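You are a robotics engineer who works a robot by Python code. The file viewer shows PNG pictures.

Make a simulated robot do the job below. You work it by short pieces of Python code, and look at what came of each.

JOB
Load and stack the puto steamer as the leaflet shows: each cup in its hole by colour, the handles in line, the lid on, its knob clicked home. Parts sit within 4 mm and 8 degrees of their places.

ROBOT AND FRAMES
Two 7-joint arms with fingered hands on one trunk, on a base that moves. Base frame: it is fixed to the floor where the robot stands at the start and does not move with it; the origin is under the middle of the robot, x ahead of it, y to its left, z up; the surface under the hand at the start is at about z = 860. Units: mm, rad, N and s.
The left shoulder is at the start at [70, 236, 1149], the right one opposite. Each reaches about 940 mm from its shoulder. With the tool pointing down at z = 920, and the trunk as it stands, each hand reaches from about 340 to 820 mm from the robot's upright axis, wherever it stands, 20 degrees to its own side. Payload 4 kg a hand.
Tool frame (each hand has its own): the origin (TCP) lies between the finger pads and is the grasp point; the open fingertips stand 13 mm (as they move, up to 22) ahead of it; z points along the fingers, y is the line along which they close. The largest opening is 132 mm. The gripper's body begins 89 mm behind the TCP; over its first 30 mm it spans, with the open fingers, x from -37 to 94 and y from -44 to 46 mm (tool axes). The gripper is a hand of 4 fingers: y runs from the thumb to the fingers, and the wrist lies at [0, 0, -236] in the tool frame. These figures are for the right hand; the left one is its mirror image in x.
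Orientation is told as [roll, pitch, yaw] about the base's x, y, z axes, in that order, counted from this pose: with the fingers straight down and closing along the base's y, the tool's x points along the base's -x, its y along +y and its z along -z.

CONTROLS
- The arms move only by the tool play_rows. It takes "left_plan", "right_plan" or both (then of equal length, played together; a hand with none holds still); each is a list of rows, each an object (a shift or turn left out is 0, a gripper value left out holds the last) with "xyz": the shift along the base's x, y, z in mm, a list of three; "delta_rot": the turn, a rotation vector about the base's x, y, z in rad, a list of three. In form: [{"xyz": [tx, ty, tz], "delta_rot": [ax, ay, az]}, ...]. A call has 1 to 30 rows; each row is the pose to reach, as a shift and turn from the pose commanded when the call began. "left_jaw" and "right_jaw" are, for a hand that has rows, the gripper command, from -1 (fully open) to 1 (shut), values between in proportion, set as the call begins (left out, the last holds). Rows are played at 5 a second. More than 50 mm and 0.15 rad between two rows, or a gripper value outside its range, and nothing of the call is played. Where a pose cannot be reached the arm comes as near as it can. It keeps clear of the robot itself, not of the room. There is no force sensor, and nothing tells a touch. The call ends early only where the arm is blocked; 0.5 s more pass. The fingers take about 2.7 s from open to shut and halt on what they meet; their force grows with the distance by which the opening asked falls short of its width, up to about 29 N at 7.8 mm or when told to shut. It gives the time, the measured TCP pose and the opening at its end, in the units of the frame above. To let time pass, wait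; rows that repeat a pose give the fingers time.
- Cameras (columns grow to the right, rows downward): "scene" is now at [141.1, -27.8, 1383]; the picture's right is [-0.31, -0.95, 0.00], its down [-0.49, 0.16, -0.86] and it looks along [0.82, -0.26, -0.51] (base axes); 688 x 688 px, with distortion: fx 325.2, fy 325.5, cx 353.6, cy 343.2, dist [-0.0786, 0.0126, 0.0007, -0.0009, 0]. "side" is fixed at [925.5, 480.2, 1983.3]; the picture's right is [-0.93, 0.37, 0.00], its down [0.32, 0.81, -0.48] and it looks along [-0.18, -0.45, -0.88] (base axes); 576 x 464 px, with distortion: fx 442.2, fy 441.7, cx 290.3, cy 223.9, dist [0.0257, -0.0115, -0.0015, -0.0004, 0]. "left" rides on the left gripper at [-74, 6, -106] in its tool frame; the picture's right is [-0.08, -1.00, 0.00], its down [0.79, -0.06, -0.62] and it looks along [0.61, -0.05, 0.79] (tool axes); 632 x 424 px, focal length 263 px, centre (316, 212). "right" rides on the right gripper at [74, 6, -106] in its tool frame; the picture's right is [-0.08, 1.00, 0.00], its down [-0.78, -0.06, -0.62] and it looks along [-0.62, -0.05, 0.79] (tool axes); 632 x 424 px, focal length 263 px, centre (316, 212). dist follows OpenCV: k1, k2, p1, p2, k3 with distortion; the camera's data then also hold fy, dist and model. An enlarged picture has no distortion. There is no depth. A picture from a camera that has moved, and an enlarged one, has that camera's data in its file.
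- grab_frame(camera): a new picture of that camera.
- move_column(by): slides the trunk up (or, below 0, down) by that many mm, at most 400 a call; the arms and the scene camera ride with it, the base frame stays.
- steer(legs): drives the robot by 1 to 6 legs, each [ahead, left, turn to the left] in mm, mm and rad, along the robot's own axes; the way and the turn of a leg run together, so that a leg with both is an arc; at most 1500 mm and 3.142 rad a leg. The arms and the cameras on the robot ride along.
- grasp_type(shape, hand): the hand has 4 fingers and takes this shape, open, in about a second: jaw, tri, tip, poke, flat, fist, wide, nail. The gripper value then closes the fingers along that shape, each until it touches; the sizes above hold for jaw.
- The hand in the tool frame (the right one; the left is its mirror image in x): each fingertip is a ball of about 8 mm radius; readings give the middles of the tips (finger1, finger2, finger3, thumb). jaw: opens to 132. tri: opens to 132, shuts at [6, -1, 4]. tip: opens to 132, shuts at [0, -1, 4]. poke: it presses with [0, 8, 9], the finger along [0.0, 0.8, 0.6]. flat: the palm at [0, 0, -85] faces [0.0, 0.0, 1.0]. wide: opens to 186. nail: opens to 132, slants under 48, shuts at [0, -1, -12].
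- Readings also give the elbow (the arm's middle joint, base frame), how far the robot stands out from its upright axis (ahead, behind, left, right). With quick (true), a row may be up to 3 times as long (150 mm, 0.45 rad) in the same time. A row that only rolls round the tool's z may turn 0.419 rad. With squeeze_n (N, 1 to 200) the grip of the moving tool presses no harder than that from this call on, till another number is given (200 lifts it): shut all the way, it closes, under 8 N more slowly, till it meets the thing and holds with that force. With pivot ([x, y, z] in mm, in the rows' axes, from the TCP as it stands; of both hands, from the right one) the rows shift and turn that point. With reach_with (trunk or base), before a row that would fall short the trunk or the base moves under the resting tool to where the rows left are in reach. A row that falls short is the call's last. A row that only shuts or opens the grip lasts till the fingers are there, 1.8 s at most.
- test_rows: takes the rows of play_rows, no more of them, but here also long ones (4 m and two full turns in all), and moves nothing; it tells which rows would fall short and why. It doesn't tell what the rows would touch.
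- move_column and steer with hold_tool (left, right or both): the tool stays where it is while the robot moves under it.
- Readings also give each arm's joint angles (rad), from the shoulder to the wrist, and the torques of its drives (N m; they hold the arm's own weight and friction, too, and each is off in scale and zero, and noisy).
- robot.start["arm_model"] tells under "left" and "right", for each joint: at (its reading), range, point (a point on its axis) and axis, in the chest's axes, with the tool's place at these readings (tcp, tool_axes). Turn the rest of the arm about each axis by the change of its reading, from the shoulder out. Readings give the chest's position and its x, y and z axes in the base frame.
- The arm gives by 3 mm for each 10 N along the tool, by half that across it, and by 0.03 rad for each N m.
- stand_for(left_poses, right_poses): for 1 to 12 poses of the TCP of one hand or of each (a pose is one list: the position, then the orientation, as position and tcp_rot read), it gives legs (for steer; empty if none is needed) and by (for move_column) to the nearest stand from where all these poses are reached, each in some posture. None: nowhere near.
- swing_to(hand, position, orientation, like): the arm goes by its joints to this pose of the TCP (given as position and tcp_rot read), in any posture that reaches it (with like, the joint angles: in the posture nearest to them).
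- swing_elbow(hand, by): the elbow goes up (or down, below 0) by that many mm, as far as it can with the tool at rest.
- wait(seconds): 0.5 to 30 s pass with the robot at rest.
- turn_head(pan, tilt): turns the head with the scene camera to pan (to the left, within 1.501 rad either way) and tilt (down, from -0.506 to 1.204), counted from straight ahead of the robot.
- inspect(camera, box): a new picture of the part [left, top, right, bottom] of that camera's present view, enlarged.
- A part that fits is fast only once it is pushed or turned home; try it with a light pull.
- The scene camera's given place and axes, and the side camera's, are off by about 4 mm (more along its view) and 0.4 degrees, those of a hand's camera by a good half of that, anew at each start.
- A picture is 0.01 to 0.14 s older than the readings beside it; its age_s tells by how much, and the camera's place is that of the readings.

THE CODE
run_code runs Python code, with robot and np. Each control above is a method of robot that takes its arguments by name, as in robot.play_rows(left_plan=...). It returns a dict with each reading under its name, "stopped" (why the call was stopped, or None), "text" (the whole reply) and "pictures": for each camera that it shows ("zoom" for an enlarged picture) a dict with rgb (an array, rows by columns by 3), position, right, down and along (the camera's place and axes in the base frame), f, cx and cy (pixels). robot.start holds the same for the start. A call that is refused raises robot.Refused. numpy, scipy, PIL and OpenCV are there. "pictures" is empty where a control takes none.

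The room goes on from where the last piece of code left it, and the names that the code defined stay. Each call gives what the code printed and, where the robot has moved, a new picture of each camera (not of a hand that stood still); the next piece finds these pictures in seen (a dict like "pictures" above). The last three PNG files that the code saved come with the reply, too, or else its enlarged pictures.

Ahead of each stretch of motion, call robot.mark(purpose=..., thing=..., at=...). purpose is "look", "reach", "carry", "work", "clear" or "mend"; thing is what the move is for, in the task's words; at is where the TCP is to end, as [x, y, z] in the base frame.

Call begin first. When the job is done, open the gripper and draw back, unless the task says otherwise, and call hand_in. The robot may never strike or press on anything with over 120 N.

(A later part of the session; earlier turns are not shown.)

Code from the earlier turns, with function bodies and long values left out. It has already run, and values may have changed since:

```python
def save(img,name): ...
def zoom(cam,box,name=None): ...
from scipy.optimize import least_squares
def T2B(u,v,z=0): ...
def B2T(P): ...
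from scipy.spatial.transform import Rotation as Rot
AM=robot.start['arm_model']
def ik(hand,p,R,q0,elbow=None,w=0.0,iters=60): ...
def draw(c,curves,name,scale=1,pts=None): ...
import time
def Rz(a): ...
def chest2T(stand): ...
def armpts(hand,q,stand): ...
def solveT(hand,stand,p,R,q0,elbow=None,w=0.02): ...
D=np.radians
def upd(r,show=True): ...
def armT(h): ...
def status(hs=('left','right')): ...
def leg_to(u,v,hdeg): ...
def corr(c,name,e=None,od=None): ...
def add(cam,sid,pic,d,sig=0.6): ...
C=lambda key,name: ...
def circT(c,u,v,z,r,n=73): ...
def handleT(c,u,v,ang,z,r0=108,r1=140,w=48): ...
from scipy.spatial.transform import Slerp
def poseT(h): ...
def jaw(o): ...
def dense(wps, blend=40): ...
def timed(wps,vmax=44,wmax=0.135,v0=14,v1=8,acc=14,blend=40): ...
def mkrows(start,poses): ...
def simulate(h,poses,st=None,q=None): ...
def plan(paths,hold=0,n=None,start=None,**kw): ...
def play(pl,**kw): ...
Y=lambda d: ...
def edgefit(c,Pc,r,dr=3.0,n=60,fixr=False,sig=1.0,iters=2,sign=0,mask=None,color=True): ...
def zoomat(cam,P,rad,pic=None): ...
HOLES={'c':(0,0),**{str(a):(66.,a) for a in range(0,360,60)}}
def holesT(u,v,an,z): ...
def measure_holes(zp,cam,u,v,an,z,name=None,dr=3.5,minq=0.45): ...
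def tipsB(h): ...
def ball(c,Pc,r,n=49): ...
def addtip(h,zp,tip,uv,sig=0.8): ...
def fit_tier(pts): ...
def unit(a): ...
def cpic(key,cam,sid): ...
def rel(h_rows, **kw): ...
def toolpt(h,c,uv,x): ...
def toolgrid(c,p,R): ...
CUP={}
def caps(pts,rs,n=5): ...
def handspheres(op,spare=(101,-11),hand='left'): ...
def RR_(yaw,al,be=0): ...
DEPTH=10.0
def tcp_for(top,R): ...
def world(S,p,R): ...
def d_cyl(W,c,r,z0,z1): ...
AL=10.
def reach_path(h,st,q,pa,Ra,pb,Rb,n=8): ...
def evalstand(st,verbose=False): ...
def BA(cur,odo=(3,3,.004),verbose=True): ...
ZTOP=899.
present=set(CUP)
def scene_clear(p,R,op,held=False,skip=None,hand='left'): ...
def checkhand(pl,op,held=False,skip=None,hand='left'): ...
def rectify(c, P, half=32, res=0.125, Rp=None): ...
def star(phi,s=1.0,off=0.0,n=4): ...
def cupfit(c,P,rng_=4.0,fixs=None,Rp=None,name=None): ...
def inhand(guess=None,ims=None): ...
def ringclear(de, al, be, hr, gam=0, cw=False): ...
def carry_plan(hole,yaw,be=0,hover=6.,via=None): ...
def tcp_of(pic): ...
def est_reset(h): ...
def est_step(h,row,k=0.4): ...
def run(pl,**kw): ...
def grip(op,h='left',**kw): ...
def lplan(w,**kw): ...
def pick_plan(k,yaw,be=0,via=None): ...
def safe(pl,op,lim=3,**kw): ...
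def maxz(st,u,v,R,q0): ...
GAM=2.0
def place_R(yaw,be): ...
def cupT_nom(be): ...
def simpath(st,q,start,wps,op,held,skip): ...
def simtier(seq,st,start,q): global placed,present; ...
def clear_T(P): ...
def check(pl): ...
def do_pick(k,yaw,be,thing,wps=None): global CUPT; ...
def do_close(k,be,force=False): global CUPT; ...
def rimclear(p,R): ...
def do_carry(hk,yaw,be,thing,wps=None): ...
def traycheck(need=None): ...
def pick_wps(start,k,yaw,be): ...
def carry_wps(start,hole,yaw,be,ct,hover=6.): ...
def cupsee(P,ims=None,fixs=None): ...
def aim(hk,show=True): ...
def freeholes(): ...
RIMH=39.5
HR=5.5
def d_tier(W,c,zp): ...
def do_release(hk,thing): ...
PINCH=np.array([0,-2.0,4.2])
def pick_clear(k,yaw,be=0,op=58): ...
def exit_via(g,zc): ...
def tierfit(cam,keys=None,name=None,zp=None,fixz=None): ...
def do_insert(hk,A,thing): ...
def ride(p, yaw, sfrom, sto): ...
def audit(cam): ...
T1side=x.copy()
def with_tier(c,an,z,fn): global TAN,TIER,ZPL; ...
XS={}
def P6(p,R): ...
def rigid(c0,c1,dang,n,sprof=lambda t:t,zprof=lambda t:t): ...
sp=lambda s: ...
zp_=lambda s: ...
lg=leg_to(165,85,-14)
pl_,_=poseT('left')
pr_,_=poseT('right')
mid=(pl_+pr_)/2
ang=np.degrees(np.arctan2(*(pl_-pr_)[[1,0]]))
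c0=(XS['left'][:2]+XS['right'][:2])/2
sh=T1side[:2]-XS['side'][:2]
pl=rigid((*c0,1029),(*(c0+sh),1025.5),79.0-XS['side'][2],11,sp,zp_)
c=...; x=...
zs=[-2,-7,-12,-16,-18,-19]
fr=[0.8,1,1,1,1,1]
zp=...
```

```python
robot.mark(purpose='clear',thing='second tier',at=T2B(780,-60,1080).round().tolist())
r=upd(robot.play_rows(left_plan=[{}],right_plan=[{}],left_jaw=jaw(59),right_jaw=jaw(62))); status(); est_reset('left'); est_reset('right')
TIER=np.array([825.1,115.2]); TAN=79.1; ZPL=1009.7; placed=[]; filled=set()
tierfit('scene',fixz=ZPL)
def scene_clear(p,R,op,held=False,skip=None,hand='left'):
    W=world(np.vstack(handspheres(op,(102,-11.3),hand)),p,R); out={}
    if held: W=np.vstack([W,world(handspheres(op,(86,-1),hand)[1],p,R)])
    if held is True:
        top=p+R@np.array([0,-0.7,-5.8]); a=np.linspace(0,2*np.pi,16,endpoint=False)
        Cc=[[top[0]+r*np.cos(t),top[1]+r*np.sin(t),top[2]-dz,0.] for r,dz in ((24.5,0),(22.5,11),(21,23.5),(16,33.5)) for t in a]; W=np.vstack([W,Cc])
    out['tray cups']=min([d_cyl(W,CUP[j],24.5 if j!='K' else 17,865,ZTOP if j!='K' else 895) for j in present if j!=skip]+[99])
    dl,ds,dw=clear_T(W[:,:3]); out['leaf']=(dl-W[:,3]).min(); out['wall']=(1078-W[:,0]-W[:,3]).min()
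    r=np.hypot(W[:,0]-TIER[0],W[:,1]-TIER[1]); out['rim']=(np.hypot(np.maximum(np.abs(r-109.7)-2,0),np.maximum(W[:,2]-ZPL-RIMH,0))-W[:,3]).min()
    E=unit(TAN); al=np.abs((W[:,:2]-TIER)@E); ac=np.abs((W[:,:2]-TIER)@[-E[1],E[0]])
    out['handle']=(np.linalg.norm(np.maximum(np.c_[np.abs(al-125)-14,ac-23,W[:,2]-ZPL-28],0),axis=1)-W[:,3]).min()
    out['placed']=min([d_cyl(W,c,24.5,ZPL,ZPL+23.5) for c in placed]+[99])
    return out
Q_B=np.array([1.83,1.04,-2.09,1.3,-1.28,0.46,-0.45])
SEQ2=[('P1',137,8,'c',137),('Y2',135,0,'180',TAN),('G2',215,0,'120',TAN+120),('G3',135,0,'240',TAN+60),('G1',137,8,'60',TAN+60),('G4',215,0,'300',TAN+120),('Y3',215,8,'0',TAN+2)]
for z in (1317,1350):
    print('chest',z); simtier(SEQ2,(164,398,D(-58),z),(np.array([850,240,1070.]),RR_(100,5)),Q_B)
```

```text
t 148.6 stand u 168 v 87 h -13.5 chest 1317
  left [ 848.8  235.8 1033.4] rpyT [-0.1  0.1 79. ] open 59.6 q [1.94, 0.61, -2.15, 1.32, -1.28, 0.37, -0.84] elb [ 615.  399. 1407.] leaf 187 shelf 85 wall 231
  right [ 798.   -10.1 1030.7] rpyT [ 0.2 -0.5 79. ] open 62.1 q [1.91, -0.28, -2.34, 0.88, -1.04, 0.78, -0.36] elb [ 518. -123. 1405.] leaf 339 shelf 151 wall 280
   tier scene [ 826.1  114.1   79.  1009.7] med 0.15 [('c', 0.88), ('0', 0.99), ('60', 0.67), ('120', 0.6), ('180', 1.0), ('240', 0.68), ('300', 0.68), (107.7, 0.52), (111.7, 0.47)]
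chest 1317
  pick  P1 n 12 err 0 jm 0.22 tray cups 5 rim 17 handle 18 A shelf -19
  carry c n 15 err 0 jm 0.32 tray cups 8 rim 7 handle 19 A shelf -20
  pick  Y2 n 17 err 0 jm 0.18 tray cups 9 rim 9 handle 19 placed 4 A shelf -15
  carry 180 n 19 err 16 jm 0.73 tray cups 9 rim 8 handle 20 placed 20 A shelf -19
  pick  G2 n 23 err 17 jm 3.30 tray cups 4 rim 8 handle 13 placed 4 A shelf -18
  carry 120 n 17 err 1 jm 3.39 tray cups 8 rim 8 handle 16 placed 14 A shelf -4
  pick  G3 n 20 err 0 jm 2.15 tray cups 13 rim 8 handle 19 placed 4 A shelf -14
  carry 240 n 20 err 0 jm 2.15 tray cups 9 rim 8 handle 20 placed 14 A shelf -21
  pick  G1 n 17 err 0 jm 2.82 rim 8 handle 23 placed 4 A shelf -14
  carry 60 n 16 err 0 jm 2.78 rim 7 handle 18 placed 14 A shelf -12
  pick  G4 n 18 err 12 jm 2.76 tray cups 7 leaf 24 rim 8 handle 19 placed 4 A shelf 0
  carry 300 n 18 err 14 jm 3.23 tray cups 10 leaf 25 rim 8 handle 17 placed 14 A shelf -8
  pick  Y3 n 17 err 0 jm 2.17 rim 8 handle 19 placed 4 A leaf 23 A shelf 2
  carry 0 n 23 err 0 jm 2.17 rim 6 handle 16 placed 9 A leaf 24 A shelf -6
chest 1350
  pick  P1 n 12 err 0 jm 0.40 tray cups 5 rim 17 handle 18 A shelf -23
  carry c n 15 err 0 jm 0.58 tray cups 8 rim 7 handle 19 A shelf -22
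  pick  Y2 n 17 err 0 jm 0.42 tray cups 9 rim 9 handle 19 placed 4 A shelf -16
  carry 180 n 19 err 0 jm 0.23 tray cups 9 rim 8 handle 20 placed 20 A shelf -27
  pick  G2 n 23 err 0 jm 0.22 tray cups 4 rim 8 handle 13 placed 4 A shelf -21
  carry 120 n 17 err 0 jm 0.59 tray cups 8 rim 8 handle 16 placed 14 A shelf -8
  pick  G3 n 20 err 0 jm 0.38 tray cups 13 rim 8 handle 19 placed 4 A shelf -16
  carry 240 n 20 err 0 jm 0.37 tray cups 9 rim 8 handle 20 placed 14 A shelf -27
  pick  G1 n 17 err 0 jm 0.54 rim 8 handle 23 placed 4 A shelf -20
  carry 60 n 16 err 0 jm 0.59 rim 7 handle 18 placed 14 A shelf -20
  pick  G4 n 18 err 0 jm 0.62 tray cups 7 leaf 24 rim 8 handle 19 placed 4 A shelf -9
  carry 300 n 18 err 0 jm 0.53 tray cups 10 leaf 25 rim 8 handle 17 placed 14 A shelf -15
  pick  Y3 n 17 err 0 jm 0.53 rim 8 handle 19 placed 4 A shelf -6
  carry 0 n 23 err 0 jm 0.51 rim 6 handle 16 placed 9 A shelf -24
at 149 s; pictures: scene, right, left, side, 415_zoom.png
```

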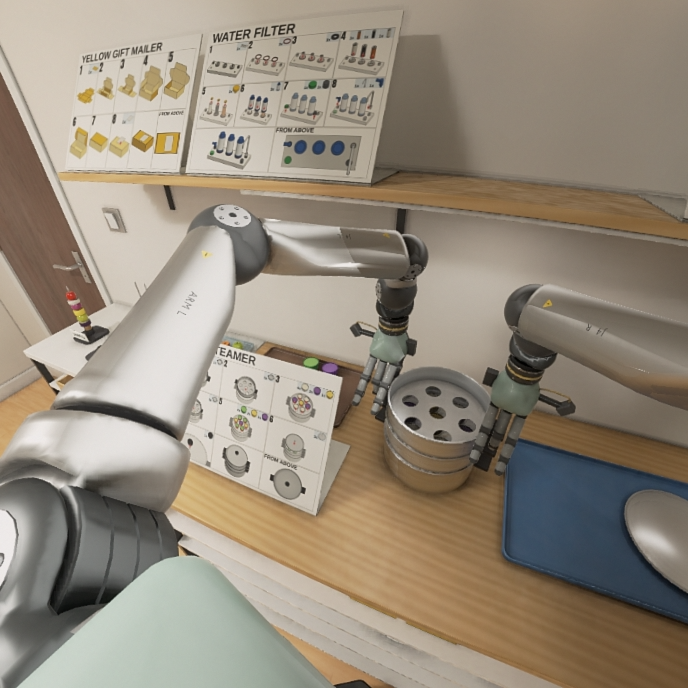

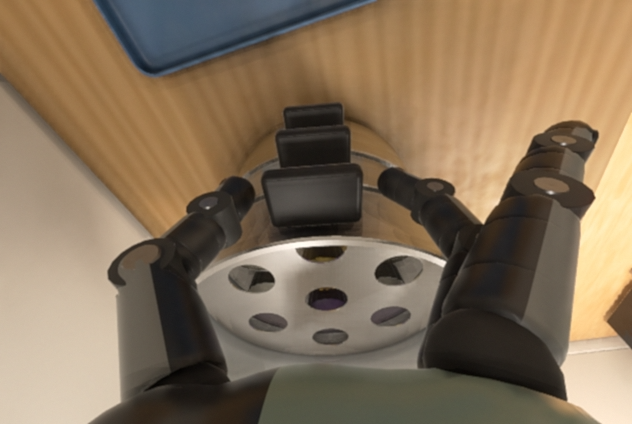

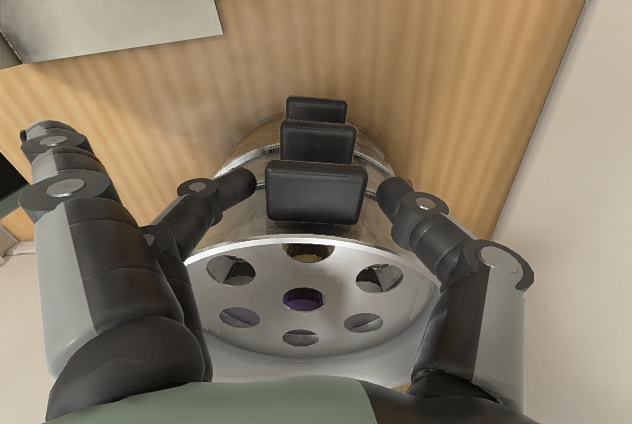

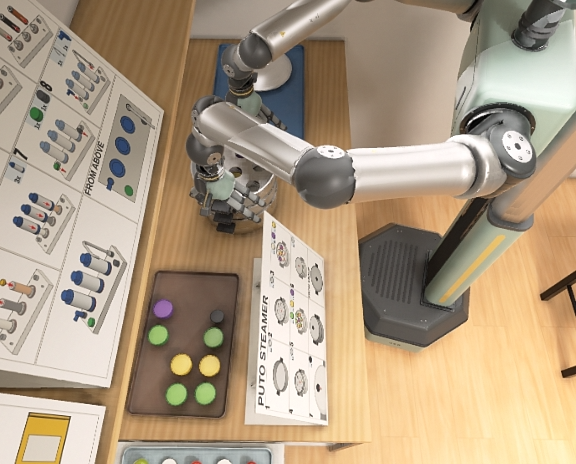

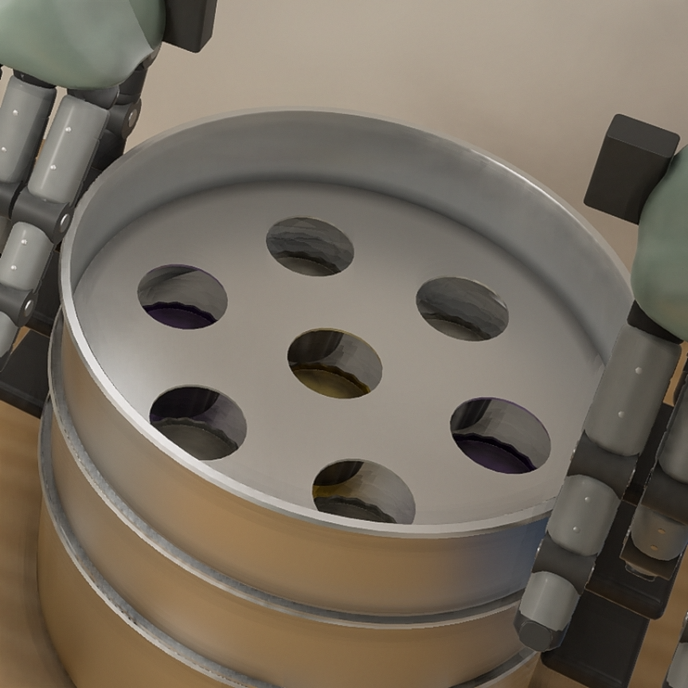

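```python
from functools import lru_cache
_hs=handspheres
@lru_cache(None)
def handspheres(op,spare=(101,-11),hand='left'): return _hs(op,spare,hand)
def evalpath(st,q,start,wps,op,held,skip,ns=30):
    out,Rs,ds,da=dense([start]+wps); S=np.cumsum(np.maximum(ds,da*150)); L=S[-1]
    sl=Slerp(S+np.arange(len(S))*1e-9,Rs); g=np.linspace(0,L,2*ns+1)[1:]; Rm=sl(np.clip(g,0,L)).as_matrix(); Pm=np.stack([np.interp(g,S,out[:,k]) for k in range(3)],1)
    Rc,tc_=chest2T(st); m={}; emax=0; jm=9
    for i,(p,R) in enumerate(zip(Pm,Rm)):
        d=scene_clear(p,R,op,held,skip)
        if i%2:
            q,ep,er=ik('left',Rc.T@(p-tc_),Rc.T@R,q,iters=6); emax=max(emax,ep+200*er); dl,ds_,dw=clear_T(armpts('left',q,st))
            d['A leaf']=dl.min()-45; d['A shelf']=ds_.min()-43; jm=min(jm,(q[2]+2.566)+(q[4]+1.466),(2.95-abs(q[6]))+0.25)
        for kk,v in d.items(): m[kk]=min(m.get(kk,1e9),v)
    m.update(err=emax,jm=jm,L=L); return q,m,(Pm[-1],Rm[-1])
def fmt(m): return ' '.join('%s %.*f'%(k,2 if k=='jm' else 0,v) for k,v in m.items() if v<25 or k=='L')
def RV(v,be): return RR_(v[3],AL,be)
def cwps(start,hk,yaw,be,ct,V):
    p,R0_=start; R=place_R(yaw,be); up=R@RR_(0,AL,be).T@np.array([0,0,1.]); hole=holesT(*TIER,TAN,ZPL)[hk]; tgt=hole+[0,0,6]+33.5*up-R@ct
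    return [([p[0],p[1],p[2]+62],R0_,20)]+[(v[:3],RV(v,be),b) for v,b in zip(V[:-1],(45,30,30,30))]+[([tgt[0],tgt[1],V[-1][2]],R,14),(tgt,R)],tgt
def pwps(start,k,yaw,be,V,be0=0):
    p,R0_=start; R=RR_(yaw,AL,be); g=tcp_for([*CUP[k],ZTOP],R)+[0,0,0.3]; up=-R0_[:,2]; n=len(V)-1
    return [(p+np.r_[up[:2]*20,V[0][2]-p[2]],R0_,10)]+[(v[:3],RR_(v[3],AL,be0+(be-be0)*(i+1)/n),b) for i,(v,b) in enumerate(zip(V[1:],(30,30,45,45)))]+[(g+[0,0,58],R,26),(g,R)],g
def guessV(yp,yh,zin):
    ym=np.clip(yh,150,215)
    return np.array([[885,345,1010,0.5*(yp+ym)],[818,255,1090,ym],[803,180,1086,ym],[0,0,zin,yh]],float)
SEQ2=[('Y2',135,0,'180',TAN,1056),('G3',135,0,'240',TAN+60,1054),('G4',215,0,'300',TAN+120,1054),('Y3',220,0,'0',TAN+180,1062),('P1',137,8,'c',TAN+120,1068),('G2',215,0,'120',TAN+120,1072),('G1',137,8,'60',TAN+62,1080)]
def simall(st):
    global present,placed
    pr,pc=set(present),list(placed); q=Q_B; start=(np.array([830,250,1075.]),RR_(120,8)); last=None; print(np.round([st[0],st[1],np.degrees(st[2]),st[3]]))
    for k,yp,be,hk,yh,zin in SEQ2:
        if last is None: V=np.array([[0,0,1076,0],[835,270,1076,130],[885,345,1010,135]],float); be0=0
        else: V=guessV(yp,last[0],last[1])[::-1]; V[0][2]=1062; V[1:3,2]-=10; be0=last[2]
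        w,g=pwps(start,k,yp,be,V,be0); q,m,start=evalpath(st,q,start,w,58,False,k); print('  pick ',k,fmt(m))
        present.discard(k); w,t=cwps(start,hk,yh,be,cupT_nom(be),guessV(yp,yh,zin)); q,m,start=evalpath(st,q,start,w,43,True,None); print('  carry',hk,fmt(m))
        start=(start[0]-[0,0,10],start[1]); placed.append(holesT(*TIER,TAN,ZPL)[hk][:2]); last=(yh,zin,be)
    present=pr; placed=pc
t0=time.time()
for st in [(164,398,D(-58),1350),(140,380,D(-55),1350),(150,370,D(-50),1365)]: simall(st)
print(time.time()-t0)
```

```text
[ 164.  398.  -58. 1350.]
  pick  Y2 tray cups 9 rim 7 handle -2 A shelf -8 err 0 jm 0.38 L 444
  carry 180 tray cups 15 rim -2 handle -5 A shelf 1 err 0 jm 0.35 L 719
  pick  G3 tray cups 13 rim 1 handle -1 placed 5 A shelf 6 err 0 jm 0.30 L 789
  carry 240 tray cups 15 rim -2 handle -5 placed 14 A shelf -0 err 0 jm 0.40 L 724
  pick  G4 tray cups 7 leaf 24 rim -1 handle -3 placed 5 A shelf -1 err 0 jm 0.60 L 722
  carry 300 tray cups 11 rim 3 handle 6 placed 14 A shelf 15 err 0 jm 0.59 L 680
  pick  Y3 tray cups 13 rim 6 handle 9 placed 5 A shelf 12 err 0 jm 0.59 L 621
  carry 0 tray cups 16 rim 9 handle 9 placed 14 err 0 jm 0.24 L 645
  pick  P1 tray cups 5 leaf 6 rim -3 handle -8 placed 5 err 0 jm 0.23 L 558
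  carry c tray cups 10 leaf 5 rim -5 handle -8 placed 8 err 0 jm 0.50 L 522
  pick  G2 tray cups 10 leaf 22 rim 6 handle 9 placed 4 err 0 jm 0.53 L 538
  carry 120 tray cups 14 rim 2 handle 6 placed 14 err 0 jm 0.52 L 576
  pick  G1 leaf 5 rim -4 handle -6 placed 5 err 0 jm 0.51 L 593
  carry 60 leaf 22 rim 1 handle -3 placed 9 A shelf 22 err 0 jm 0.50 L 549
[ 140.  380.  -55. 1350.]
  pick  Y2 tray cups 9 rim 7 handle -2 A shelf -7 err 0 jm 0.43 L 444
  carry 180 tray cups 15 rim -2 handle -5 A shelf 2 err 6 jm 0.07 L 719
  pick  G3 tray cups 13 rim 1 handle -1 placed 5 A shelf 8 err 21 jm 0.30 L 789
  carry 240 tray cups 15 rim -2 handle -5 placed 14 A shelf 4 err 0 jm 0.26 L 724
  pick  G4 tray cups 7 leaf 24 rim -1 handle -3 placed 5 A shelf 4 err 0 jm 0.52 L 722
  carry 300 tray cups 11 rim 3 handle 6 placed 14 A shelf 19 err 0 jm 0.56 L 680
  pick  Y3 tray cups 13 rim 6 handle 9 placed 5 A shelf 16 err 0 jm 0.57 L 621
  carry 0 tray cups 16 rim 9 handle 9 placed 14 err 0 jm 0.32 L 645
  pick  P1 tray cups 5 leaf 6 rim -3 handle -8 placed 5 err 0 jm 0.31 L 558
  carry c tray cups 10 leaf 5 rim -5 handle -8 placed 8 err 0 jm 0.50 L 522
  pick  G2 tray cups 10 leaf 22 rim 6 handle 9 placed 4 err 0 jm 0.52 L 538
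  carry 120 tray cups 14 rim 2 handle 6 placed 14 err 0 jm 0.51 L 576
  pick  G1 leaf 5 rim -4 handle -6 placed 5 err 0 jm 0.50 L 593
  carry 60 leaf 22 rim 1 handle -3 placed 9 err 0 jm 0.47 L 549
[ 150.  370.  -50. 1365.]
  pick  Y2 tray cups 9 rim 7 handle -2 A shelf -7 err 0 jm 0.58 L 444
  carry 180 tray cups 15 rim -2 handle -5 A shelf 2 err 17 jm 0.24 L 719
  pick  G3 tray cups 13 rim 1 handle -1 placed 5 A shelf 10 jm 0.36 L 789
  carry 240 tray cups 15 rim -2 handle -5 placed 14 A shelf 6 err 0 jm 0.33 L 724
  pick  G4 tray cups 7 leaf 24 rim -1 handle -3 placed 5 A shelf 5 err 0 jm 0.57 L 722
  carry 300 tray cups 11 rim 3 handle 6 placed 14 A shelf 18 err 0 jm 0.68 L 680
  pick  Y3 tray cups 13 rim 6 handle 9 placed 5 A shelf 16 err 0 jm 0.70 L 621
  carry 0 tray cups 16 rim 9 handle 9 placed 14 err 0 jm 0.31 L 645
  pick  P1 tray cups 5 leaf 6 rim -3 handle -8 placed 5 err 0 jm 0.30 L 558
  carry c tray cups 10 leaf 5 rim -5 handle -8 placed 8 err 0 jm 0.64 L 522
  pick  G2 tray cups 10 leaf 22 rim 6 handle 9 placed 4 err 0 jm 0.67 L 538
  carry 120 tray cups 14 rim 2 handle 6 placed 14 err 0 jm 0.65 L 576
  pick  G1 leaf 5 rim -4 handle -6 placed 5 err 0 jm 0.65 L 593
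  carry 60 leaf 22 rim 1 handle -3 placed 9 err 0 jm 0.63 L 549
6.201838493347168
at 149 s; pictures: none, as the robot has not moved
```

```python
import inspect as _ins, types
fs=[k for k,v in globals().items() if isinstance(v,types.FunctionType)]
print(fs)
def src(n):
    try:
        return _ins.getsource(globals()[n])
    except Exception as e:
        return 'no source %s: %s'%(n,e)
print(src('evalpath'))
status()
```

```text
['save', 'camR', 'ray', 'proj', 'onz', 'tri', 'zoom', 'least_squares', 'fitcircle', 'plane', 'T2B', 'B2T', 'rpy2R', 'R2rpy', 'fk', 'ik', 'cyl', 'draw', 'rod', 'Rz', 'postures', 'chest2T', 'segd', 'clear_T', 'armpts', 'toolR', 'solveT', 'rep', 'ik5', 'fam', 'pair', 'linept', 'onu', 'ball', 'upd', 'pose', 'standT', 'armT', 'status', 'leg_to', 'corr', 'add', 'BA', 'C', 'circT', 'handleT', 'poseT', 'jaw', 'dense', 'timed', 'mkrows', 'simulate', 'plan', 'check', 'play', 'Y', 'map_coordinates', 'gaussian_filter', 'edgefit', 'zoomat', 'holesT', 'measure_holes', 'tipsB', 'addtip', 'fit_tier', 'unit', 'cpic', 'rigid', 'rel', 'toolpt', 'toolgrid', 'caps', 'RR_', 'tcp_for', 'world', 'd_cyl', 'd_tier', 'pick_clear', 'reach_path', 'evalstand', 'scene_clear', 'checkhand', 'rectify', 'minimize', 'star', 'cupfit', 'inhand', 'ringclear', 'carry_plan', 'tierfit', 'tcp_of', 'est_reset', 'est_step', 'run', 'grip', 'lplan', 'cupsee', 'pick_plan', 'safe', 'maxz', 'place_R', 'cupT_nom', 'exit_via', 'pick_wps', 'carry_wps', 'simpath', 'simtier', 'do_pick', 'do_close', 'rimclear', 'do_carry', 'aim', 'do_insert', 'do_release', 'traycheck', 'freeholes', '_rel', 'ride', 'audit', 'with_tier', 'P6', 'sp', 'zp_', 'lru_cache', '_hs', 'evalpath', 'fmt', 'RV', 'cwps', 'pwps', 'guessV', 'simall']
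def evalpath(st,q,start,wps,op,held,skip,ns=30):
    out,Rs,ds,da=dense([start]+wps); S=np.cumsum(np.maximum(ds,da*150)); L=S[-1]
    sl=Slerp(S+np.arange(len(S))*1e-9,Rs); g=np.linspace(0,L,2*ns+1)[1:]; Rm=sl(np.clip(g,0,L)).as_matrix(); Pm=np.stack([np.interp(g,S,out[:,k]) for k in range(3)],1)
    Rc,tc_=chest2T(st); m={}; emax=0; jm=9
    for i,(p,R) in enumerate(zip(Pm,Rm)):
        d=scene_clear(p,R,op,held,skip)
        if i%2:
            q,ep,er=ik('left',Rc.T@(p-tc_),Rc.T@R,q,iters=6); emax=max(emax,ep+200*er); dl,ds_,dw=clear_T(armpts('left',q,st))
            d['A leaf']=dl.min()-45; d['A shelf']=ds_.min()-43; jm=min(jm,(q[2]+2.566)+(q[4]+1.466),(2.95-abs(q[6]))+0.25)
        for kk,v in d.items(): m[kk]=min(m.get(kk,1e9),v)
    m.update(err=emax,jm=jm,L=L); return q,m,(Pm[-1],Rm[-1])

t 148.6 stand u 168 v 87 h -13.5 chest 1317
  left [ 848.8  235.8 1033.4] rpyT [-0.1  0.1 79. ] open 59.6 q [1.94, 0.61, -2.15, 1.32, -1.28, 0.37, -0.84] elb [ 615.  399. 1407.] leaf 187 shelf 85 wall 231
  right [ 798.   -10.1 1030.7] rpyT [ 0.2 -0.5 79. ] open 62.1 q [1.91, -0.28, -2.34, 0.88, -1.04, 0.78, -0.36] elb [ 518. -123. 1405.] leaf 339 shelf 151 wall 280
at 149 s; pictures: none, as the robot has not moved
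```

```python
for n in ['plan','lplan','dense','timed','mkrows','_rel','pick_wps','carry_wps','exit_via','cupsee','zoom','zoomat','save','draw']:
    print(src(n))
print(Q_B, CUP, present, HR, DEPTH, PINCH, GAM, AL)
for c in ('scene','side'):
    p=robot.grab_frame(camera=c)['pictures'][c]
    from PIL import Image
    Image.fromarray(p['rgb']).resize((p['rgb'].shape[1]*3//2,p['rgb'].shape[0]*3//2)).save('v_%s.png'%c)
```

```text
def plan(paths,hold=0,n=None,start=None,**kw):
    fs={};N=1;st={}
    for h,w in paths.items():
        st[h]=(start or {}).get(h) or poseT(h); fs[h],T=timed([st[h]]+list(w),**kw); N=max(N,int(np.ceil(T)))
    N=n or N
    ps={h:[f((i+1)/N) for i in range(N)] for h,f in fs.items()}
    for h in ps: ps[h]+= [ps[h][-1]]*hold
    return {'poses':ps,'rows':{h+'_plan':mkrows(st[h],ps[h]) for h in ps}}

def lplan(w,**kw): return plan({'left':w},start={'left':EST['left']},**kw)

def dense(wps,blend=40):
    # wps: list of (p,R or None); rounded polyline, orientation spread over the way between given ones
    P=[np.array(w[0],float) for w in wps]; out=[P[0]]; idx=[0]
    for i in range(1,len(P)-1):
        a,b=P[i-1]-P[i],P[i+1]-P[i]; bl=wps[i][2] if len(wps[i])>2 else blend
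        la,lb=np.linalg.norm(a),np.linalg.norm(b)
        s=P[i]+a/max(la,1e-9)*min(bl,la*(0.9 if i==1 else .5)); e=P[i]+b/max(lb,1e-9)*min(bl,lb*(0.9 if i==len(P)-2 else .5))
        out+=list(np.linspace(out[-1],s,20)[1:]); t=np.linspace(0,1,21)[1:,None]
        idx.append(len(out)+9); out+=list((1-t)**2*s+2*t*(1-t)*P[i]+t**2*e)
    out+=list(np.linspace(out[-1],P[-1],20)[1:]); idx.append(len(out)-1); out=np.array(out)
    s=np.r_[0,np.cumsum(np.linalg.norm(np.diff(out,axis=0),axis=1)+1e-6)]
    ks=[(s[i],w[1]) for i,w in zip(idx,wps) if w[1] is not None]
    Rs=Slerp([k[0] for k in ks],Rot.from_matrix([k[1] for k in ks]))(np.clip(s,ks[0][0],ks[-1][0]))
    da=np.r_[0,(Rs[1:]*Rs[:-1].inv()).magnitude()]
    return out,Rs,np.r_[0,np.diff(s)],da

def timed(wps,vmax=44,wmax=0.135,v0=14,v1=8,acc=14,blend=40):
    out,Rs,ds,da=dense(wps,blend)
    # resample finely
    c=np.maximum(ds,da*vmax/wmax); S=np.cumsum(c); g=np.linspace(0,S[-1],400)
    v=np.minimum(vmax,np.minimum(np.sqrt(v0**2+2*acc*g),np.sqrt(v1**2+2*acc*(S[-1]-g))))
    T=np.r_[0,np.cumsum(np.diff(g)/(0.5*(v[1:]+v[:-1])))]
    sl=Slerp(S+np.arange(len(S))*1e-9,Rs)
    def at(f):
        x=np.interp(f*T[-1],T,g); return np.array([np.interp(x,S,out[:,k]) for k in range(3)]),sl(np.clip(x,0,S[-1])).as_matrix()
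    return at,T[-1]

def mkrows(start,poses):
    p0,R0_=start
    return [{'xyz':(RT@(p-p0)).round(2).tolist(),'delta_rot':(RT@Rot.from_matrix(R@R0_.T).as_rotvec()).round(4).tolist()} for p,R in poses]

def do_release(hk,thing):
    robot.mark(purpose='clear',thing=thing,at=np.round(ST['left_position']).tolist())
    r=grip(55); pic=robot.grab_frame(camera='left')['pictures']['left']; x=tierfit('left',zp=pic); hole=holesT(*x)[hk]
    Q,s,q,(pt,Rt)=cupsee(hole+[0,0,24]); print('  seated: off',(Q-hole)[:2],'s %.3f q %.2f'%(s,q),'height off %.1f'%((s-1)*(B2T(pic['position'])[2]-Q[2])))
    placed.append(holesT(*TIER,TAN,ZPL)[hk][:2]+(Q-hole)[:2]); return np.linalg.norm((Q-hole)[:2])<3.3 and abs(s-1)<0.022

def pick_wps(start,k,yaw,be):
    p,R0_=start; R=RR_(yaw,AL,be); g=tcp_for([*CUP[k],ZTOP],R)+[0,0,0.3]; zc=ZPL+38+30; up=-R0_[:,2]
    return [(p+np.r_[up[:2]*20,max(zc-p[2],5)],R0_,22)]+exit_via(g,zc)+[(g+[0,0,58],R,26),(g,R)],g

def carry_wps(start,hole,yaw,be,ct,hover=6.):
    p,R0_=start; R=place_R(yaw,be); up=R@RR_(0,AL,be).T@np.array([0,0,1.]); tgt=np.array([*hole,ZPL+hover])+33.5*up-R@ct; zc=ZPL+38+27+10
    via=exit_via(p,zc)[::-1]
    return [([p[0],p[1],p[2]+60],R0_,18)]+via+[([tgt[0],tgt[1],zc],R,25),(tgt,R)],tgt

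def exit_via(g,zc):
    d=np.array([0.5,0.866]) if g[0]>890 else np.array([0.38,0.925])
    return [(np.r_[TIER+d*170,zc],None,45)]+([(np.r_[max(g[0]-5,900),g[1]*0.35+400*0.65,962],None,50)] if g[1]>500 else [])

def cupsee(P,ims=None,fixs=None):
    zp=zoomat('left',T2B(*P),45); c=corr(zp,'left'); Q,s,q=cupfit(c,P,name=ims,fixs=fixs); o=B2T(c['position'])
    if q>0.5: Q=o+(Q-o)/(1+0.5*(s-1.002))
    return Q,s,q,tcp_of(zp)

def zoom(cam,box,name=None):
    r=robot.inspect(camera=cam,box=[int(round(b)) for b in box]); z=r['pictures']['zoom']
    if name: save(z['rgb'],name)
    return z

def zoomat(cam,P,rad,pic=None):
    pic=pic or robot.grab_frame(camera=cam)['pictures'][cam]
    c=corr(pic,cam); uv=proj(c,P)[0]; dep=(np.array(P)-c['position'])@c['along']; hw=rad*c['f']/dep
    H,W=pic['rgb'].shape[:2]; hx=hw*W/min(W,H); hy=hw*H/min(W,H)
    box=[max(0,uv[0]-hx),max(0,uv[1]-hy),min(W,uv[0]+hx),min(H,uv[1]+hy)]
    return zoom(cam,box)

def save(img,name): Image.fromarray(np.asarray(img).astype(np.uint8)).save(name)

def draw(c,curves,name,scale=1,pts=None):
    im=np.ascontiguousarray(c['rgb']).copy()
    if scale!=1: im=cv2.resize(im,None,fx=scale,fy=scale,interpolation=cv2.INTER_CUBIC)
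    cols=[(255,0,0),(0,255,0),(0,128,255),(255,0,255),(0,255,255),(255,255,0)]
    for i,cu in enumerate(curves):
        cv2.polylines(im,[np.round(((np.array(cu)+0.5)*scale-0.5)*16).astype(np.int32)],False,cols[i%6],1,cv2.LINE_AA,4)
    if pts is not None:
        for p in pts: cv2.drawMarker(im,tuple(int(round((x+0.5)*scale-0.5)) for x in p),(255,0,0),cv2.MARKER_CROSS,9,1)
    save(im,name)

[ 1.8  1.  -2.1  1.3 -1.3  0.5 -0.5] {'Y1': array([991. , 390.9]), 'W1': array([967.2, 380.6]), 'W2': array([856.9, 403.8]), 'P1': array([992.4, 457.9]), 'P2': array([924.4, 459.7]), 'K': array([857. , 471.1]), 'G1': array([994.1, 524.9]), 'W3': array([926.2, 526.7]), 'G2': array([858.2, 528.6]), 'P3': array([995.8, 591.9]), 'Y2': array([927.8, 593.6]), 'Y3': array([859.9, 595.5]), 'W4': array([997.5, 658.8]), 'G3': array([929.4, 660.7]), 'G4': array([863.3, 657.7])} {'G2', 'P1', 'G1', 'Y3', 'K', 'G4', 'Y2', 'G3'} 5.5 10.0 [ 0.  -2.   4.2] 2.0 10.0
at 149 s; pictures: v_scene.png, v_side.png
```

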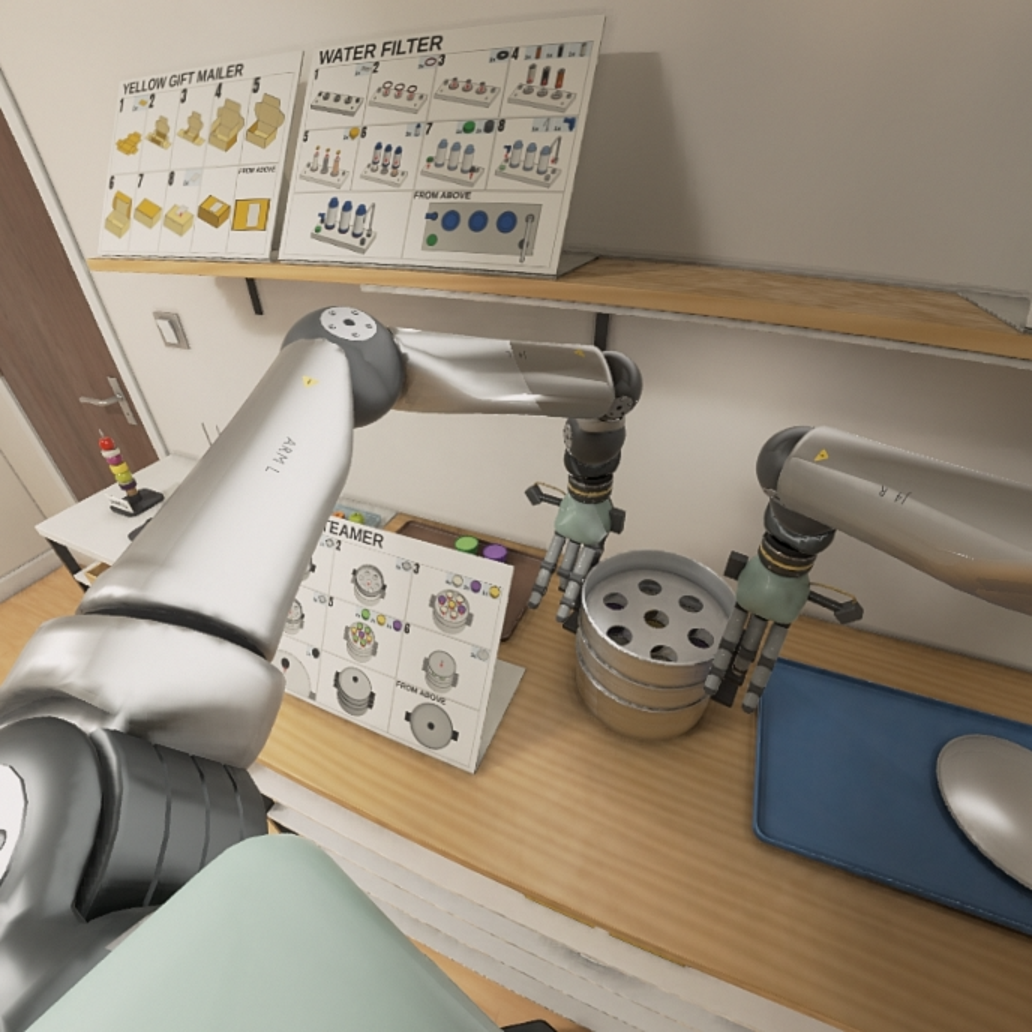

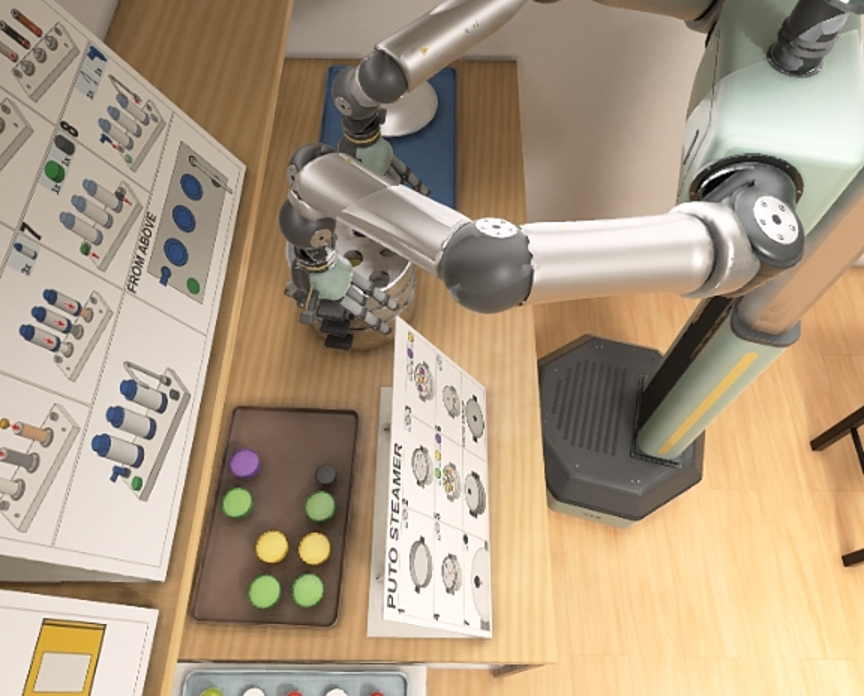

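```python
import time
from scipy.interpolate import BSpline
from scipy.signal import lfilter
def basis(nc,t):
    kn=np.r_[[0]*3,np.linspace(0,1,nc-2),[1]*3]; return BSpline(kn,np.eye(nc),3)(np.clip(t,0,1))
def Rzs(y):
    c,s=np.cos(y),np.sin(y); R=np.zeros((len(y),3,3)); R[:,0,0]=c;R[:,0,1]=-s;R[:,1,0]=s;R[:,1,1]=c;R[:,2,2]=1; return R
def yaw_of(R,near):
    y=np.degrees(np.arctan2(-R[0,1],R[1,1])); return y+360*np.round((near-y)/360)
def spheres(op,held):
    S=np.vstack(handspheres(op,(102,-11.3),'left'))
    if held: S=np.vstack([S,handspheres(op,(86,-1),'left')[1]])
    keep=[0]
    for i in range(1,len(S)):
        if np.min(np.linalg.norm(S[keep,:3]-S[i,:3],axis=1)+3*np.abs(S[keep,3]-S[i,3]))>5: keep.append(i)
    return S[keep]
_a=np.linspace(0,2*np.pi,16,endpoint=False)
CUPPTS=np.array([[r*np.cos(t),r*np.sin(t),-dz] for r,dz in ((24.5,0),(21,23.5),(16,33.5)) for t in _a])
def vcyl(W,rad,c,r,z0,z1):
    dr=np.hypot(W[...,0]-c[0],W[...,1]-c[1])-r; dz=W[...,2]-z1
    return (np.where((dr<0)&(dz<0),np.maximum(dr,dz),np.hypot(np.maximum(dr,0),np.maximum(dz,0)))-rad).min(1)
def vclear(P,R,S,cups,plc):
    W=np.einsum('nij,mj->nmi',R,S[:,:3])+P[:,None]; rad=S[:,3]; out={}
    low=S[:,2]>-62; Wl=W[:,low]; rl=rad[low]
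    out['tray']=np.min([vcyl(Wl,rl,CUP[j],24.5 if j!='K' else 17,865,ZTOP if j!='K' else 895) for j in cups]+[np.full(len(P),99.)],0)
    a=np.array([586,862.]); b=np.array([738,1132.])-a; uz=W[...,[0,2]]-a; t=np.clip(uz@b/(b@b),0,1); d=np.linalg.norm(uz-t[...,None]*b,axis=-1)
    dl=np.hypot(d,np.maximum(0,np.maximum(295-W[...,1],W[...,1]-722)))
    for v in (375,631):
        a=np.array([758,v,864.]); b=np.array([715,v,1095.])-a; x=W-a; t=np.clip(x@b/(b@b),0,1); dl=np.minimum(dl,np.linalg.norm(x-t[...,None]*b,axis=-1)-14)
    out['leaf']=(dl-rad).min(1); out['wall']=(1078-W[...,0]-rad).min(1)
    x=Wl[...,:2]-TIER; r=np.hypot(x[...,0],x[...,1]); dr=np.abs(r-109.7)-2; dz=Wl[...,2]-ZPL-RIMH
    out['rim']=(np.where((dr<0)&(dz<0),np.maximum(dr,dz),np.hypot(np.maximum(dr,0),np.maximum(dz,0)))-rl).min(1)
    E=unit(TAN); al=np.abs(x@E); ac=np.abs(x@[-E[1],E[0]]); e=np.stack([np.abs(al-125)-14,ac-23,Wl[...,2]-ZPL-28],-1)
    out['handle']=(np.linalg.norm(np.maximum(e,0),axis=-1)+np.minimum(e.max(-1),0)-rl).min(1)
    out['placed']=np.min([vcyl(Wl,rl,c,24.5,ZPL,ZPL+23.5) for c in plc]+[np.full(len(P),99.)],0)
    return out
def shelfd(A):
    f=lambda du,dz: np.where((du<0)&(dz<0),np.maximum(du,dz),np.hypot(np.maximum(du,0),np.maximum(dz,0)))
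    return np.minimum(f(868-A[...,0],1421-A[...,2]),f(878-A[...,0],1411-A[...,2]))-43
def armalong(st,q,P,R):
    Rc,tc_=chest2T(st); off=[]; emax=0; jm=9; lf=1e9
    for p,r in zip(P,R):
        q,ep,er=ik('left',Rc.T@(p-tc_),Rc.T@r,q,iters=8); emax=max(emax,ep+200*er); A=armpts('left',q,st); lf=min(lf,clear_T(A)[0].min()-45)
        off.append(A[[12,13,14,15,19,23]]-(p-236*r[:,2])); jm=min(jm,(q[2]+2.566)+(q[4]+1.466),(2.95-abs(q[6]))+0.25)
    return q,np.array(off),dict(err=emax,jm=jm,Aleaf=lf)
REQ=dict(tray=12,leaf=18,wall=14,rim=10,handle=10,placed=7,shelf=22)
def optpath(st,q0,start,end,y0,y1,guess,op,held,skip,N=26,nf=9,h0=30,h1=35,ct=None,be=0,skipplaced=False,outer=3,verbose=True,dir0=None):
    (p0,Ra),(p1,Rb)=start,end; y0=yaw_of(Ra,y0); y1=yaw_of(Rb,y1); sub=2
    t=np.linspace(0,1,N+1); nc=nf+4; B=basis(nc,t)
    La,Lb=Rz(-D(y0))@Ra,Rz(-D(y1))@Rb; ss=np.clip((t-0.15)/0.65,0,1); ss=ss*ss*(3-2*ss); L=Slerp([0,1],Rot.from_matrix([La,Lb]))(ss).as_matrix()
    S=spheres(op,held)
    if held is True:
        Cp=CUPPTS@RR_(0,AL,be)+(ct if ct is not None else cupT_nom(be)); S=np.vstack([S,np.c_[Cp,np.zeros(len(Cp))]])
    cups=[j for j in present if j!=skip]; plc=list(placed[:-1] if skipplaced else placed)
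    a,b=np.r_[p0,y0],np.r_[p1,y1]; G=np.vstack([a,guess,b]); s=np.r_[0,np.cumsum(np.linalg.norm(np.diff(G[:,:3],axis=0),axis=1))]; s/=s[-1]
    tt=t*t*(3-2*t); Xg=np.stack([np.interp(tt,s,G[:,k]) for k in range(4)],1)
    base=np.outer(B[:,0]+B[:,1],a)+np.outer(B[:,-1]+B[:,-2],b); Bf=B[:,2:-2]; x=np.linalg.lstsq(Bf,Xg-base,rcond=None)[0].ravel()
    tf=np.arange(N*sub+1)/sub; M=np.stack([np.interp(tf,np.arange(N+1),e) for e in np.eye(N+1)],1); k=np.exp(-0.2/sub/0.17)
    Ml=lfilter([1-k],[1,-k],M-M[0],axis=0)+M[0]; MM=np.vstack([M,Ml]); idx=np.clip(np.round(MM@np.arange(N+1)).astype(int),0,N); LL=L[idx]
    def traj(x): return base+Bf@x.reshape(-1,4)
    def clears(X,off):
        F=MM@X; R=Rzs(D(F[:,3]))@LL; c=vclear(F[:,:3],R,S,cups,plc)
        c['shelf']=shelfd((F[:,:3]-236*R[:,:,2])[:,None]+np.einsum('nk,kmi->nmi',MM,off)).min(1); return F,c
    d0=np.zeros(2) if dir0 is None else np.array(dir0)
    def res(x):
        X=traj(x); F,c=clears(X,off); r=[]
        da=np.linalg.norm(F[:,:3]-p0,axis=1); db=np.linalg.norm(F[:,:3]-p1,axis=1)
        for kk,v in c.items():
            req=np.minimum(REQ[kk],np.minimum(c0[kk]+0.25*da,c1[kk]+0.25*db)); r.append(np.maximum(req-v,0)*(2.0))
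        for pp,yy,hh,dd,dv,half in ((p0,y0,h0,da,d0,tf2<0.4),(p1,y1,h1,db,np.zeros(2),tf2>0.6)):
            if hh:
                w=np.clip((hh-(F[:,2]-pp[2]))/10,0,1)*np.clip((70-dd)/20,0,1)*half
                r+= [1.5*w*(F[:,0]-pp[0]-dv[0]*(F[:,2]-pp[2])),1.5*w*(F[:,1]-pp[1]-dv[1]*(F[:,2]-pp[2])),w*(F[:,3]-yy),2*half*(dd<70)*np.maximum(pp[2]-F[:,2],0)]
        V=np.diff(np.vstack([X[:1],X,X[-1:]]),axis=0)*[1,1,1,2.6]; A=np.diff(V,axis=0)
        r+=[0.35*A.ravel(),0.06*V.ravel(),2*np.maximum(np.linalg.norm(V[:,:3],axis=1)-45,0),4*np.maximum(np.abs(V[:,3])/2.6-7.6,0)]
        return np.concatenate(r)
    tf2=np.r_[tf,tf]/N
    for o in range(outer):
        X=traj(x); qe,off,am=armalong(st,q0,X[:,:3],Rzs(D(X[:,3]))@L); F,c=clears(X,off); c0={kk:v[0] for kk,v in c.items()}; c1={kk:v[N*sub] for kk,v in c.items()}
        x=least_squares(res,x,diff_step=None,x_scale=10.,max_nfev=12 if o==0 else 7,ftol=3e-3).x
    X=traj(x); R=Rzs(D(X[:,3]))@L; qe,off,am=armalong(st,q0,X[:,:3],R); F,c=clears(X,off); m={kk:v.min() for kk,v in c.items()}; m.update(am)
    V=np.diff(X,axis=0); m['vmax']=np.linalg.norm(V[:,:3],axis=1).max(); m['wmax']=np.abs(V[:,3]).max(); m['amax']=np.linalg.norm(np.diff(V[:,:3],axis=0),axis=1).max()
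    if verbose: print('   ',' '.join('%s %.*f'%(k_,2 if k_=='jm' else 1,v) for k_,v in m.items() if v<60))
    poses=[(X[i,:3],R[i]) for i in range(1,N+1)]
    return dict(poses={'left':poses},rows={'left_plan':mkrows(start,poses)},X=X,q=qe,m=m)
def hover_pose(hk,yaw,be,ct,hover=6):
    R=place_R(yaw,be); up=R@RR_(0,AL,be).T@np.array([0,0,1.]); return holesT(*TIER,TAN,ZPL)[hk]+[0,0,hover]+33.5*up-R@ct,R
def pick_pose(k,yaw,be):
    R=RR_(yaw,AL,be); return tcp_for([*CUP[k],ZTOP],R)+[0,0,0.3],R
def cguess(g,yp,t,yh,zin):
    ym=np.clip(yh,150,215)
    return np.array([[g[0],g[1],g[2]+65,yp],[0.5*(g[0]+850),0.5*(g[1]+320),1010,0.7*yp+0.3*ym],[835,315,1062,0.4*yp+0.6*ym],[795,235,1090,ym],[792,180,1088,ym],[t[0],t[1],zin,yh]])
STB=(164,398,D(-58),1350)
t0=time.time()
k,yp,be,hk,yh,zin=SEQ2[0]; s_=pick_pose(k,yp,be); e_=hover_pose(hk,yh,be,cupT_nom(be))
q_,ep,er=solveT('left',STB,*s_,Q_B); print(q_,ep,er)
o=optpath(STB,q_,s_,e_,yp,yh,cguess(s_[0],yp,e_[0],yh,zin),43,True,k,h0=35,h1=8,be=be)
print(time.time()-t0); print(o['X'].round(0))
```

```text
[ 1.8  1.6 -2.4  1.  -1.1  0.5 -0.3] 1.3885548461890887e-06 2.991308468752338e-09
    tray 2.7 leaf 17.9 rim 9.2 handle 14.8 shelf 22.2 err 32.7 jm 0.50 vmax 39.2 wmax 6.8 amax 8.6
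6.982019424438477
[[ 927.  593.  894.  135.]
 [ 927.  593.  899.  135.]
 [ 927.  593.  910.  135.]
 [ 927.  592.  924.  135.]
 [ 925.  589.  937.  136.]
 [ 920.  579.  949.  137.]
 [ 912.  563.  961.  138.]
 [ 901.  539.  973.  140.]
 [ 887.  511.  985.  141.]
 [ 874.  480.  996.  142.]
 [ 860.  448. 1008.  143.]
 [ 847.  413. 1019.  144.]
 [ 835.  378. 1031.  143.]
 [ 824.  343. 1043.  142.]
 [ 814.  310. 1058.  140.]
 [ 806.  278. 1072.  137.]
 [ 800.  247. 1084.  132.]
 [ 798.  216. 1094.  127.]
 [ 797.  187. 1099.  120.]
 [ 798.  158. 1098.  114.]
 [ 800.  131. 1094.  107.]
 [ 803.  106. 1087.  100.]
 [ 806.   85. 1079.   94.]
 [ 809.   68. 1069.   88.]
 [ 811.   57. 1058.   84.]
 [ 812.   52. 1048.   80.]
 [ 812.   50. 1044.   79.]]
at 149 s; pictures: none, as the robot has not moved
```

```python
Rc,tc_=chest2T(STB); q=q_.copy()
print(np.round(AM['left']['range'],2).tolist())
for p,R in o['poses']['left']:
    q,ep,er=ik('left',Rc.T@(p-tc_),Rc.T@R,q,iters=30); A=armpts('left',q,STB)
    print(p.round(0),round(yaw_of(R,130)),q.round(2),'%.1f %.3f'%(ep,er),'elb',A[8].round(0),'j5',A[15].round(0),'sh %.0f'%shelfd(A).min())
print(pick_clear('Y2',135,0))
```

```text
[[-1.15, 2.97], [-0.4, 2.57], [-2.57, 2.57], [0.03, 2.51], [-1.47, 1.47], [-2.01, 2.01], [-3.0, 3.0]]
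[927. 593. 899.] 135 [ 1.8  1.6 -2.4  1.  -1.1  0.5 -0.3] 0.0 0.000 elb [ 700.  641. 1330.] j5 [ 949.  598. 1206.] sh 109
[927. 593. 910.] 135 [ 1.8  1.6 -2.3  1.  -1.2  0.4 -0.4] 0.0 0.000 elb [ 697.  646. 1330.] j5 [ 952.  600. 1218.] sh 105
[927. 592. 924.] 135 [ 1.8  1.7 -2.3  1.  -1.2  0.4 -0.4] 0.0 0.000 elb [ 694.  651. 1330.] j5 [ 954.  603. 1233.] sh 98
[925. 589. 937.] 136 [ 1.9  1.7 -2.2  1.  -1.3  0.3 -0.4] 0.0 0.000 elb [ 690.  658. 1329.] j5 [ 954.  604. 1246.] sh 92
[920. 579. 949.] 137 [ 1.9  1.7 -2.1  1.1 -1.4  0.3 -0.4] 0.0 0.000 elb [ 684.  665. 1327.] j5 [ 950.  601. 1260.] sh 86
[912. 563. 961.] 138 [ 1.9  1.8 -2.1  1.1 -1.4  0.2 -0.3] 0.0 0.000 elb [ 678.  673. 1324.] j5 [ 942.  590. 1272.] sh 81
[901. 539. 973.] 140 [ 1.9  1.8 -2.   1.3 -1.5  0.1 -0.2] 0.0 0.000 elb [ 673.  680. 1324.] j5 [ 931.  571. 1284.] sh 75
[887. 511. 985.] 141 [ 1.8  1.8 -1.9  1.4 -1.5  0.1 -0.1] 0.0 0.000 elb [ 672.  682. 1330.] j5 [ 916.  545. 1296.] sh 67
[874. 480. 996.] 142 [ 1.8  1.8 -1.9  1.5 -1.5  0.1  0.1] 0.0 0.000 elb [ 673.  681. 1333.] j5 [ 901.  517. 1307.] sh 58
[ 860.  448. 1008.] 143 [ 1.7  1.8 -1.8  1.6 -1.5  0.1  0.2] 0.0 0.000 elb [ 678.  675. 1338.] j5 [ 886.  486. 1318.] sh 49
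[ 847.  413. 1019.] 144 [ 1.7  1.7 -1.8  1.6 -1.5  0.2  0.3] 0.0 0.000 elb [ 686.  665. 1343.] j5 [ 872.  453. 1330.] sh 39
[ 835.  378. 1031.] 143 [ 1.6  1.6 -1.6  1.7 -1.5  0.2  0.4] 0.0 0.000 elb [ 696.  649. 1348.] j5 [ 859.  419. 1341.] sh 30
[ 824.  343. 1043.] 142 [ 0.9  1.6 -0.9  1.7 -1.5  0.2  0.5] 0.0 0.000 elb [ 707.  630. 1356.] j5 [ 847.  385. 1353.] sh 22
[ 814.  310. 1058.] 140 [-0.2  1.8  0.   1.8 -1.2  0.4  0.6] 0.0 0.000 elb [ 711.  598. 1434.] j5 [ 826.  350. 1366.] sh 26
[ 806.  278. 1072.] 137 [-0.4  1.9  0.2  1.8 -1.1  0.4  0.7] 0.0 0.000 elb [ 715.  570. 1456.] j5 [ 816.  318. 1379.] sh 24
[ 800.  247. 1084.] 132 [-0.5  2.   0.3  1.8 -1.1  0.5  0.7] 0.0 0.000 elb [ 716.  538. 1477.] j5 [ 809.  286. 1389.] sh 24
[ 798.  216. 1094.] 127 [-0.6  2.1  0.3  1.7 -1.   0.6  0.6] 0.0 0.000 elb [ 716.  503. 1492.] j5 [ 805.  253. 1397.] sh 24
[ 797.  187. 1099.] 120 [-0.7  2.2  0.4  1.6 -1.   0.6  0.6] 0.0 0.000 elb [ 713.  467. 1502.] j5 [ 804.  220. 1400.] sh 24
[ 798.  158. 1098.] 114 [-0.8  2.3  0.4  1.6 -0.9  0.7  0.5] 0.0 0.000 elb [ 709.  429. 1505.] j5 [ 804.  187. 1397.] sh 24
[ 800.  131. 1094.] 107 [-0.9  2.4  0.4  1.4 -0.9  0.8  0.4] 0.0 0.000 elb [ 703.  392. 1504.] j5 [ 804.  155. 1390.] sh 27
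[ 803.  106. 1087.] 100 [-0.9  2.5  0.4  1.4 -0.8  0.8  0.3] 0.0 0.000 elb [ 696.  357. 1497.] j5 [ 805.  125. 1381.] sh 32
[ 806.   85. 1079.] 94 [-1.1  2.6  0.5  1.2 -0.9  0.9  0.1] 0.0 0.000 elb [ 693.  329. 1477.] j5 [ 806.   93. 1372.] sh 36
[ 809.   68. 1069.] 88 [-1.1  2.6  0.7  1.1 -1.1  0.8 -0.1] 4.8 0.018 elb [ 697.  316. 1451.] j5 [ 809.   72. 1366.] sh 38
[ 811.   57. 1058.] 84 [-1.1  2.6  0.6  1.1 -1.   0.8 -0.1] 12.6 0.045 elb [ 697.  316. 1451.] j5 [ 805.   73. 1357.] sh 47
[ 812.   52. 1048.] 80 [-1.1  2.6  0.6  1.1 -1.   0.8 -0.1] 17.5 0.062 elb [ 698.  317. 1450.] j5 [ 803.   76. 1348.] sh 54
[ 812.   50. 1044.] 79 [-1.1  2.6  0.6  1.2 -1.   0.8 -0.1] 19.2 0.067 elb [ 698.  317. 1450.] j5 [ 802.   77. 1345.] sh 58
[ 9.3 76.4 79.1 45.3  2.4]
at 149 s; pictures: none, as the robot has not moved
```

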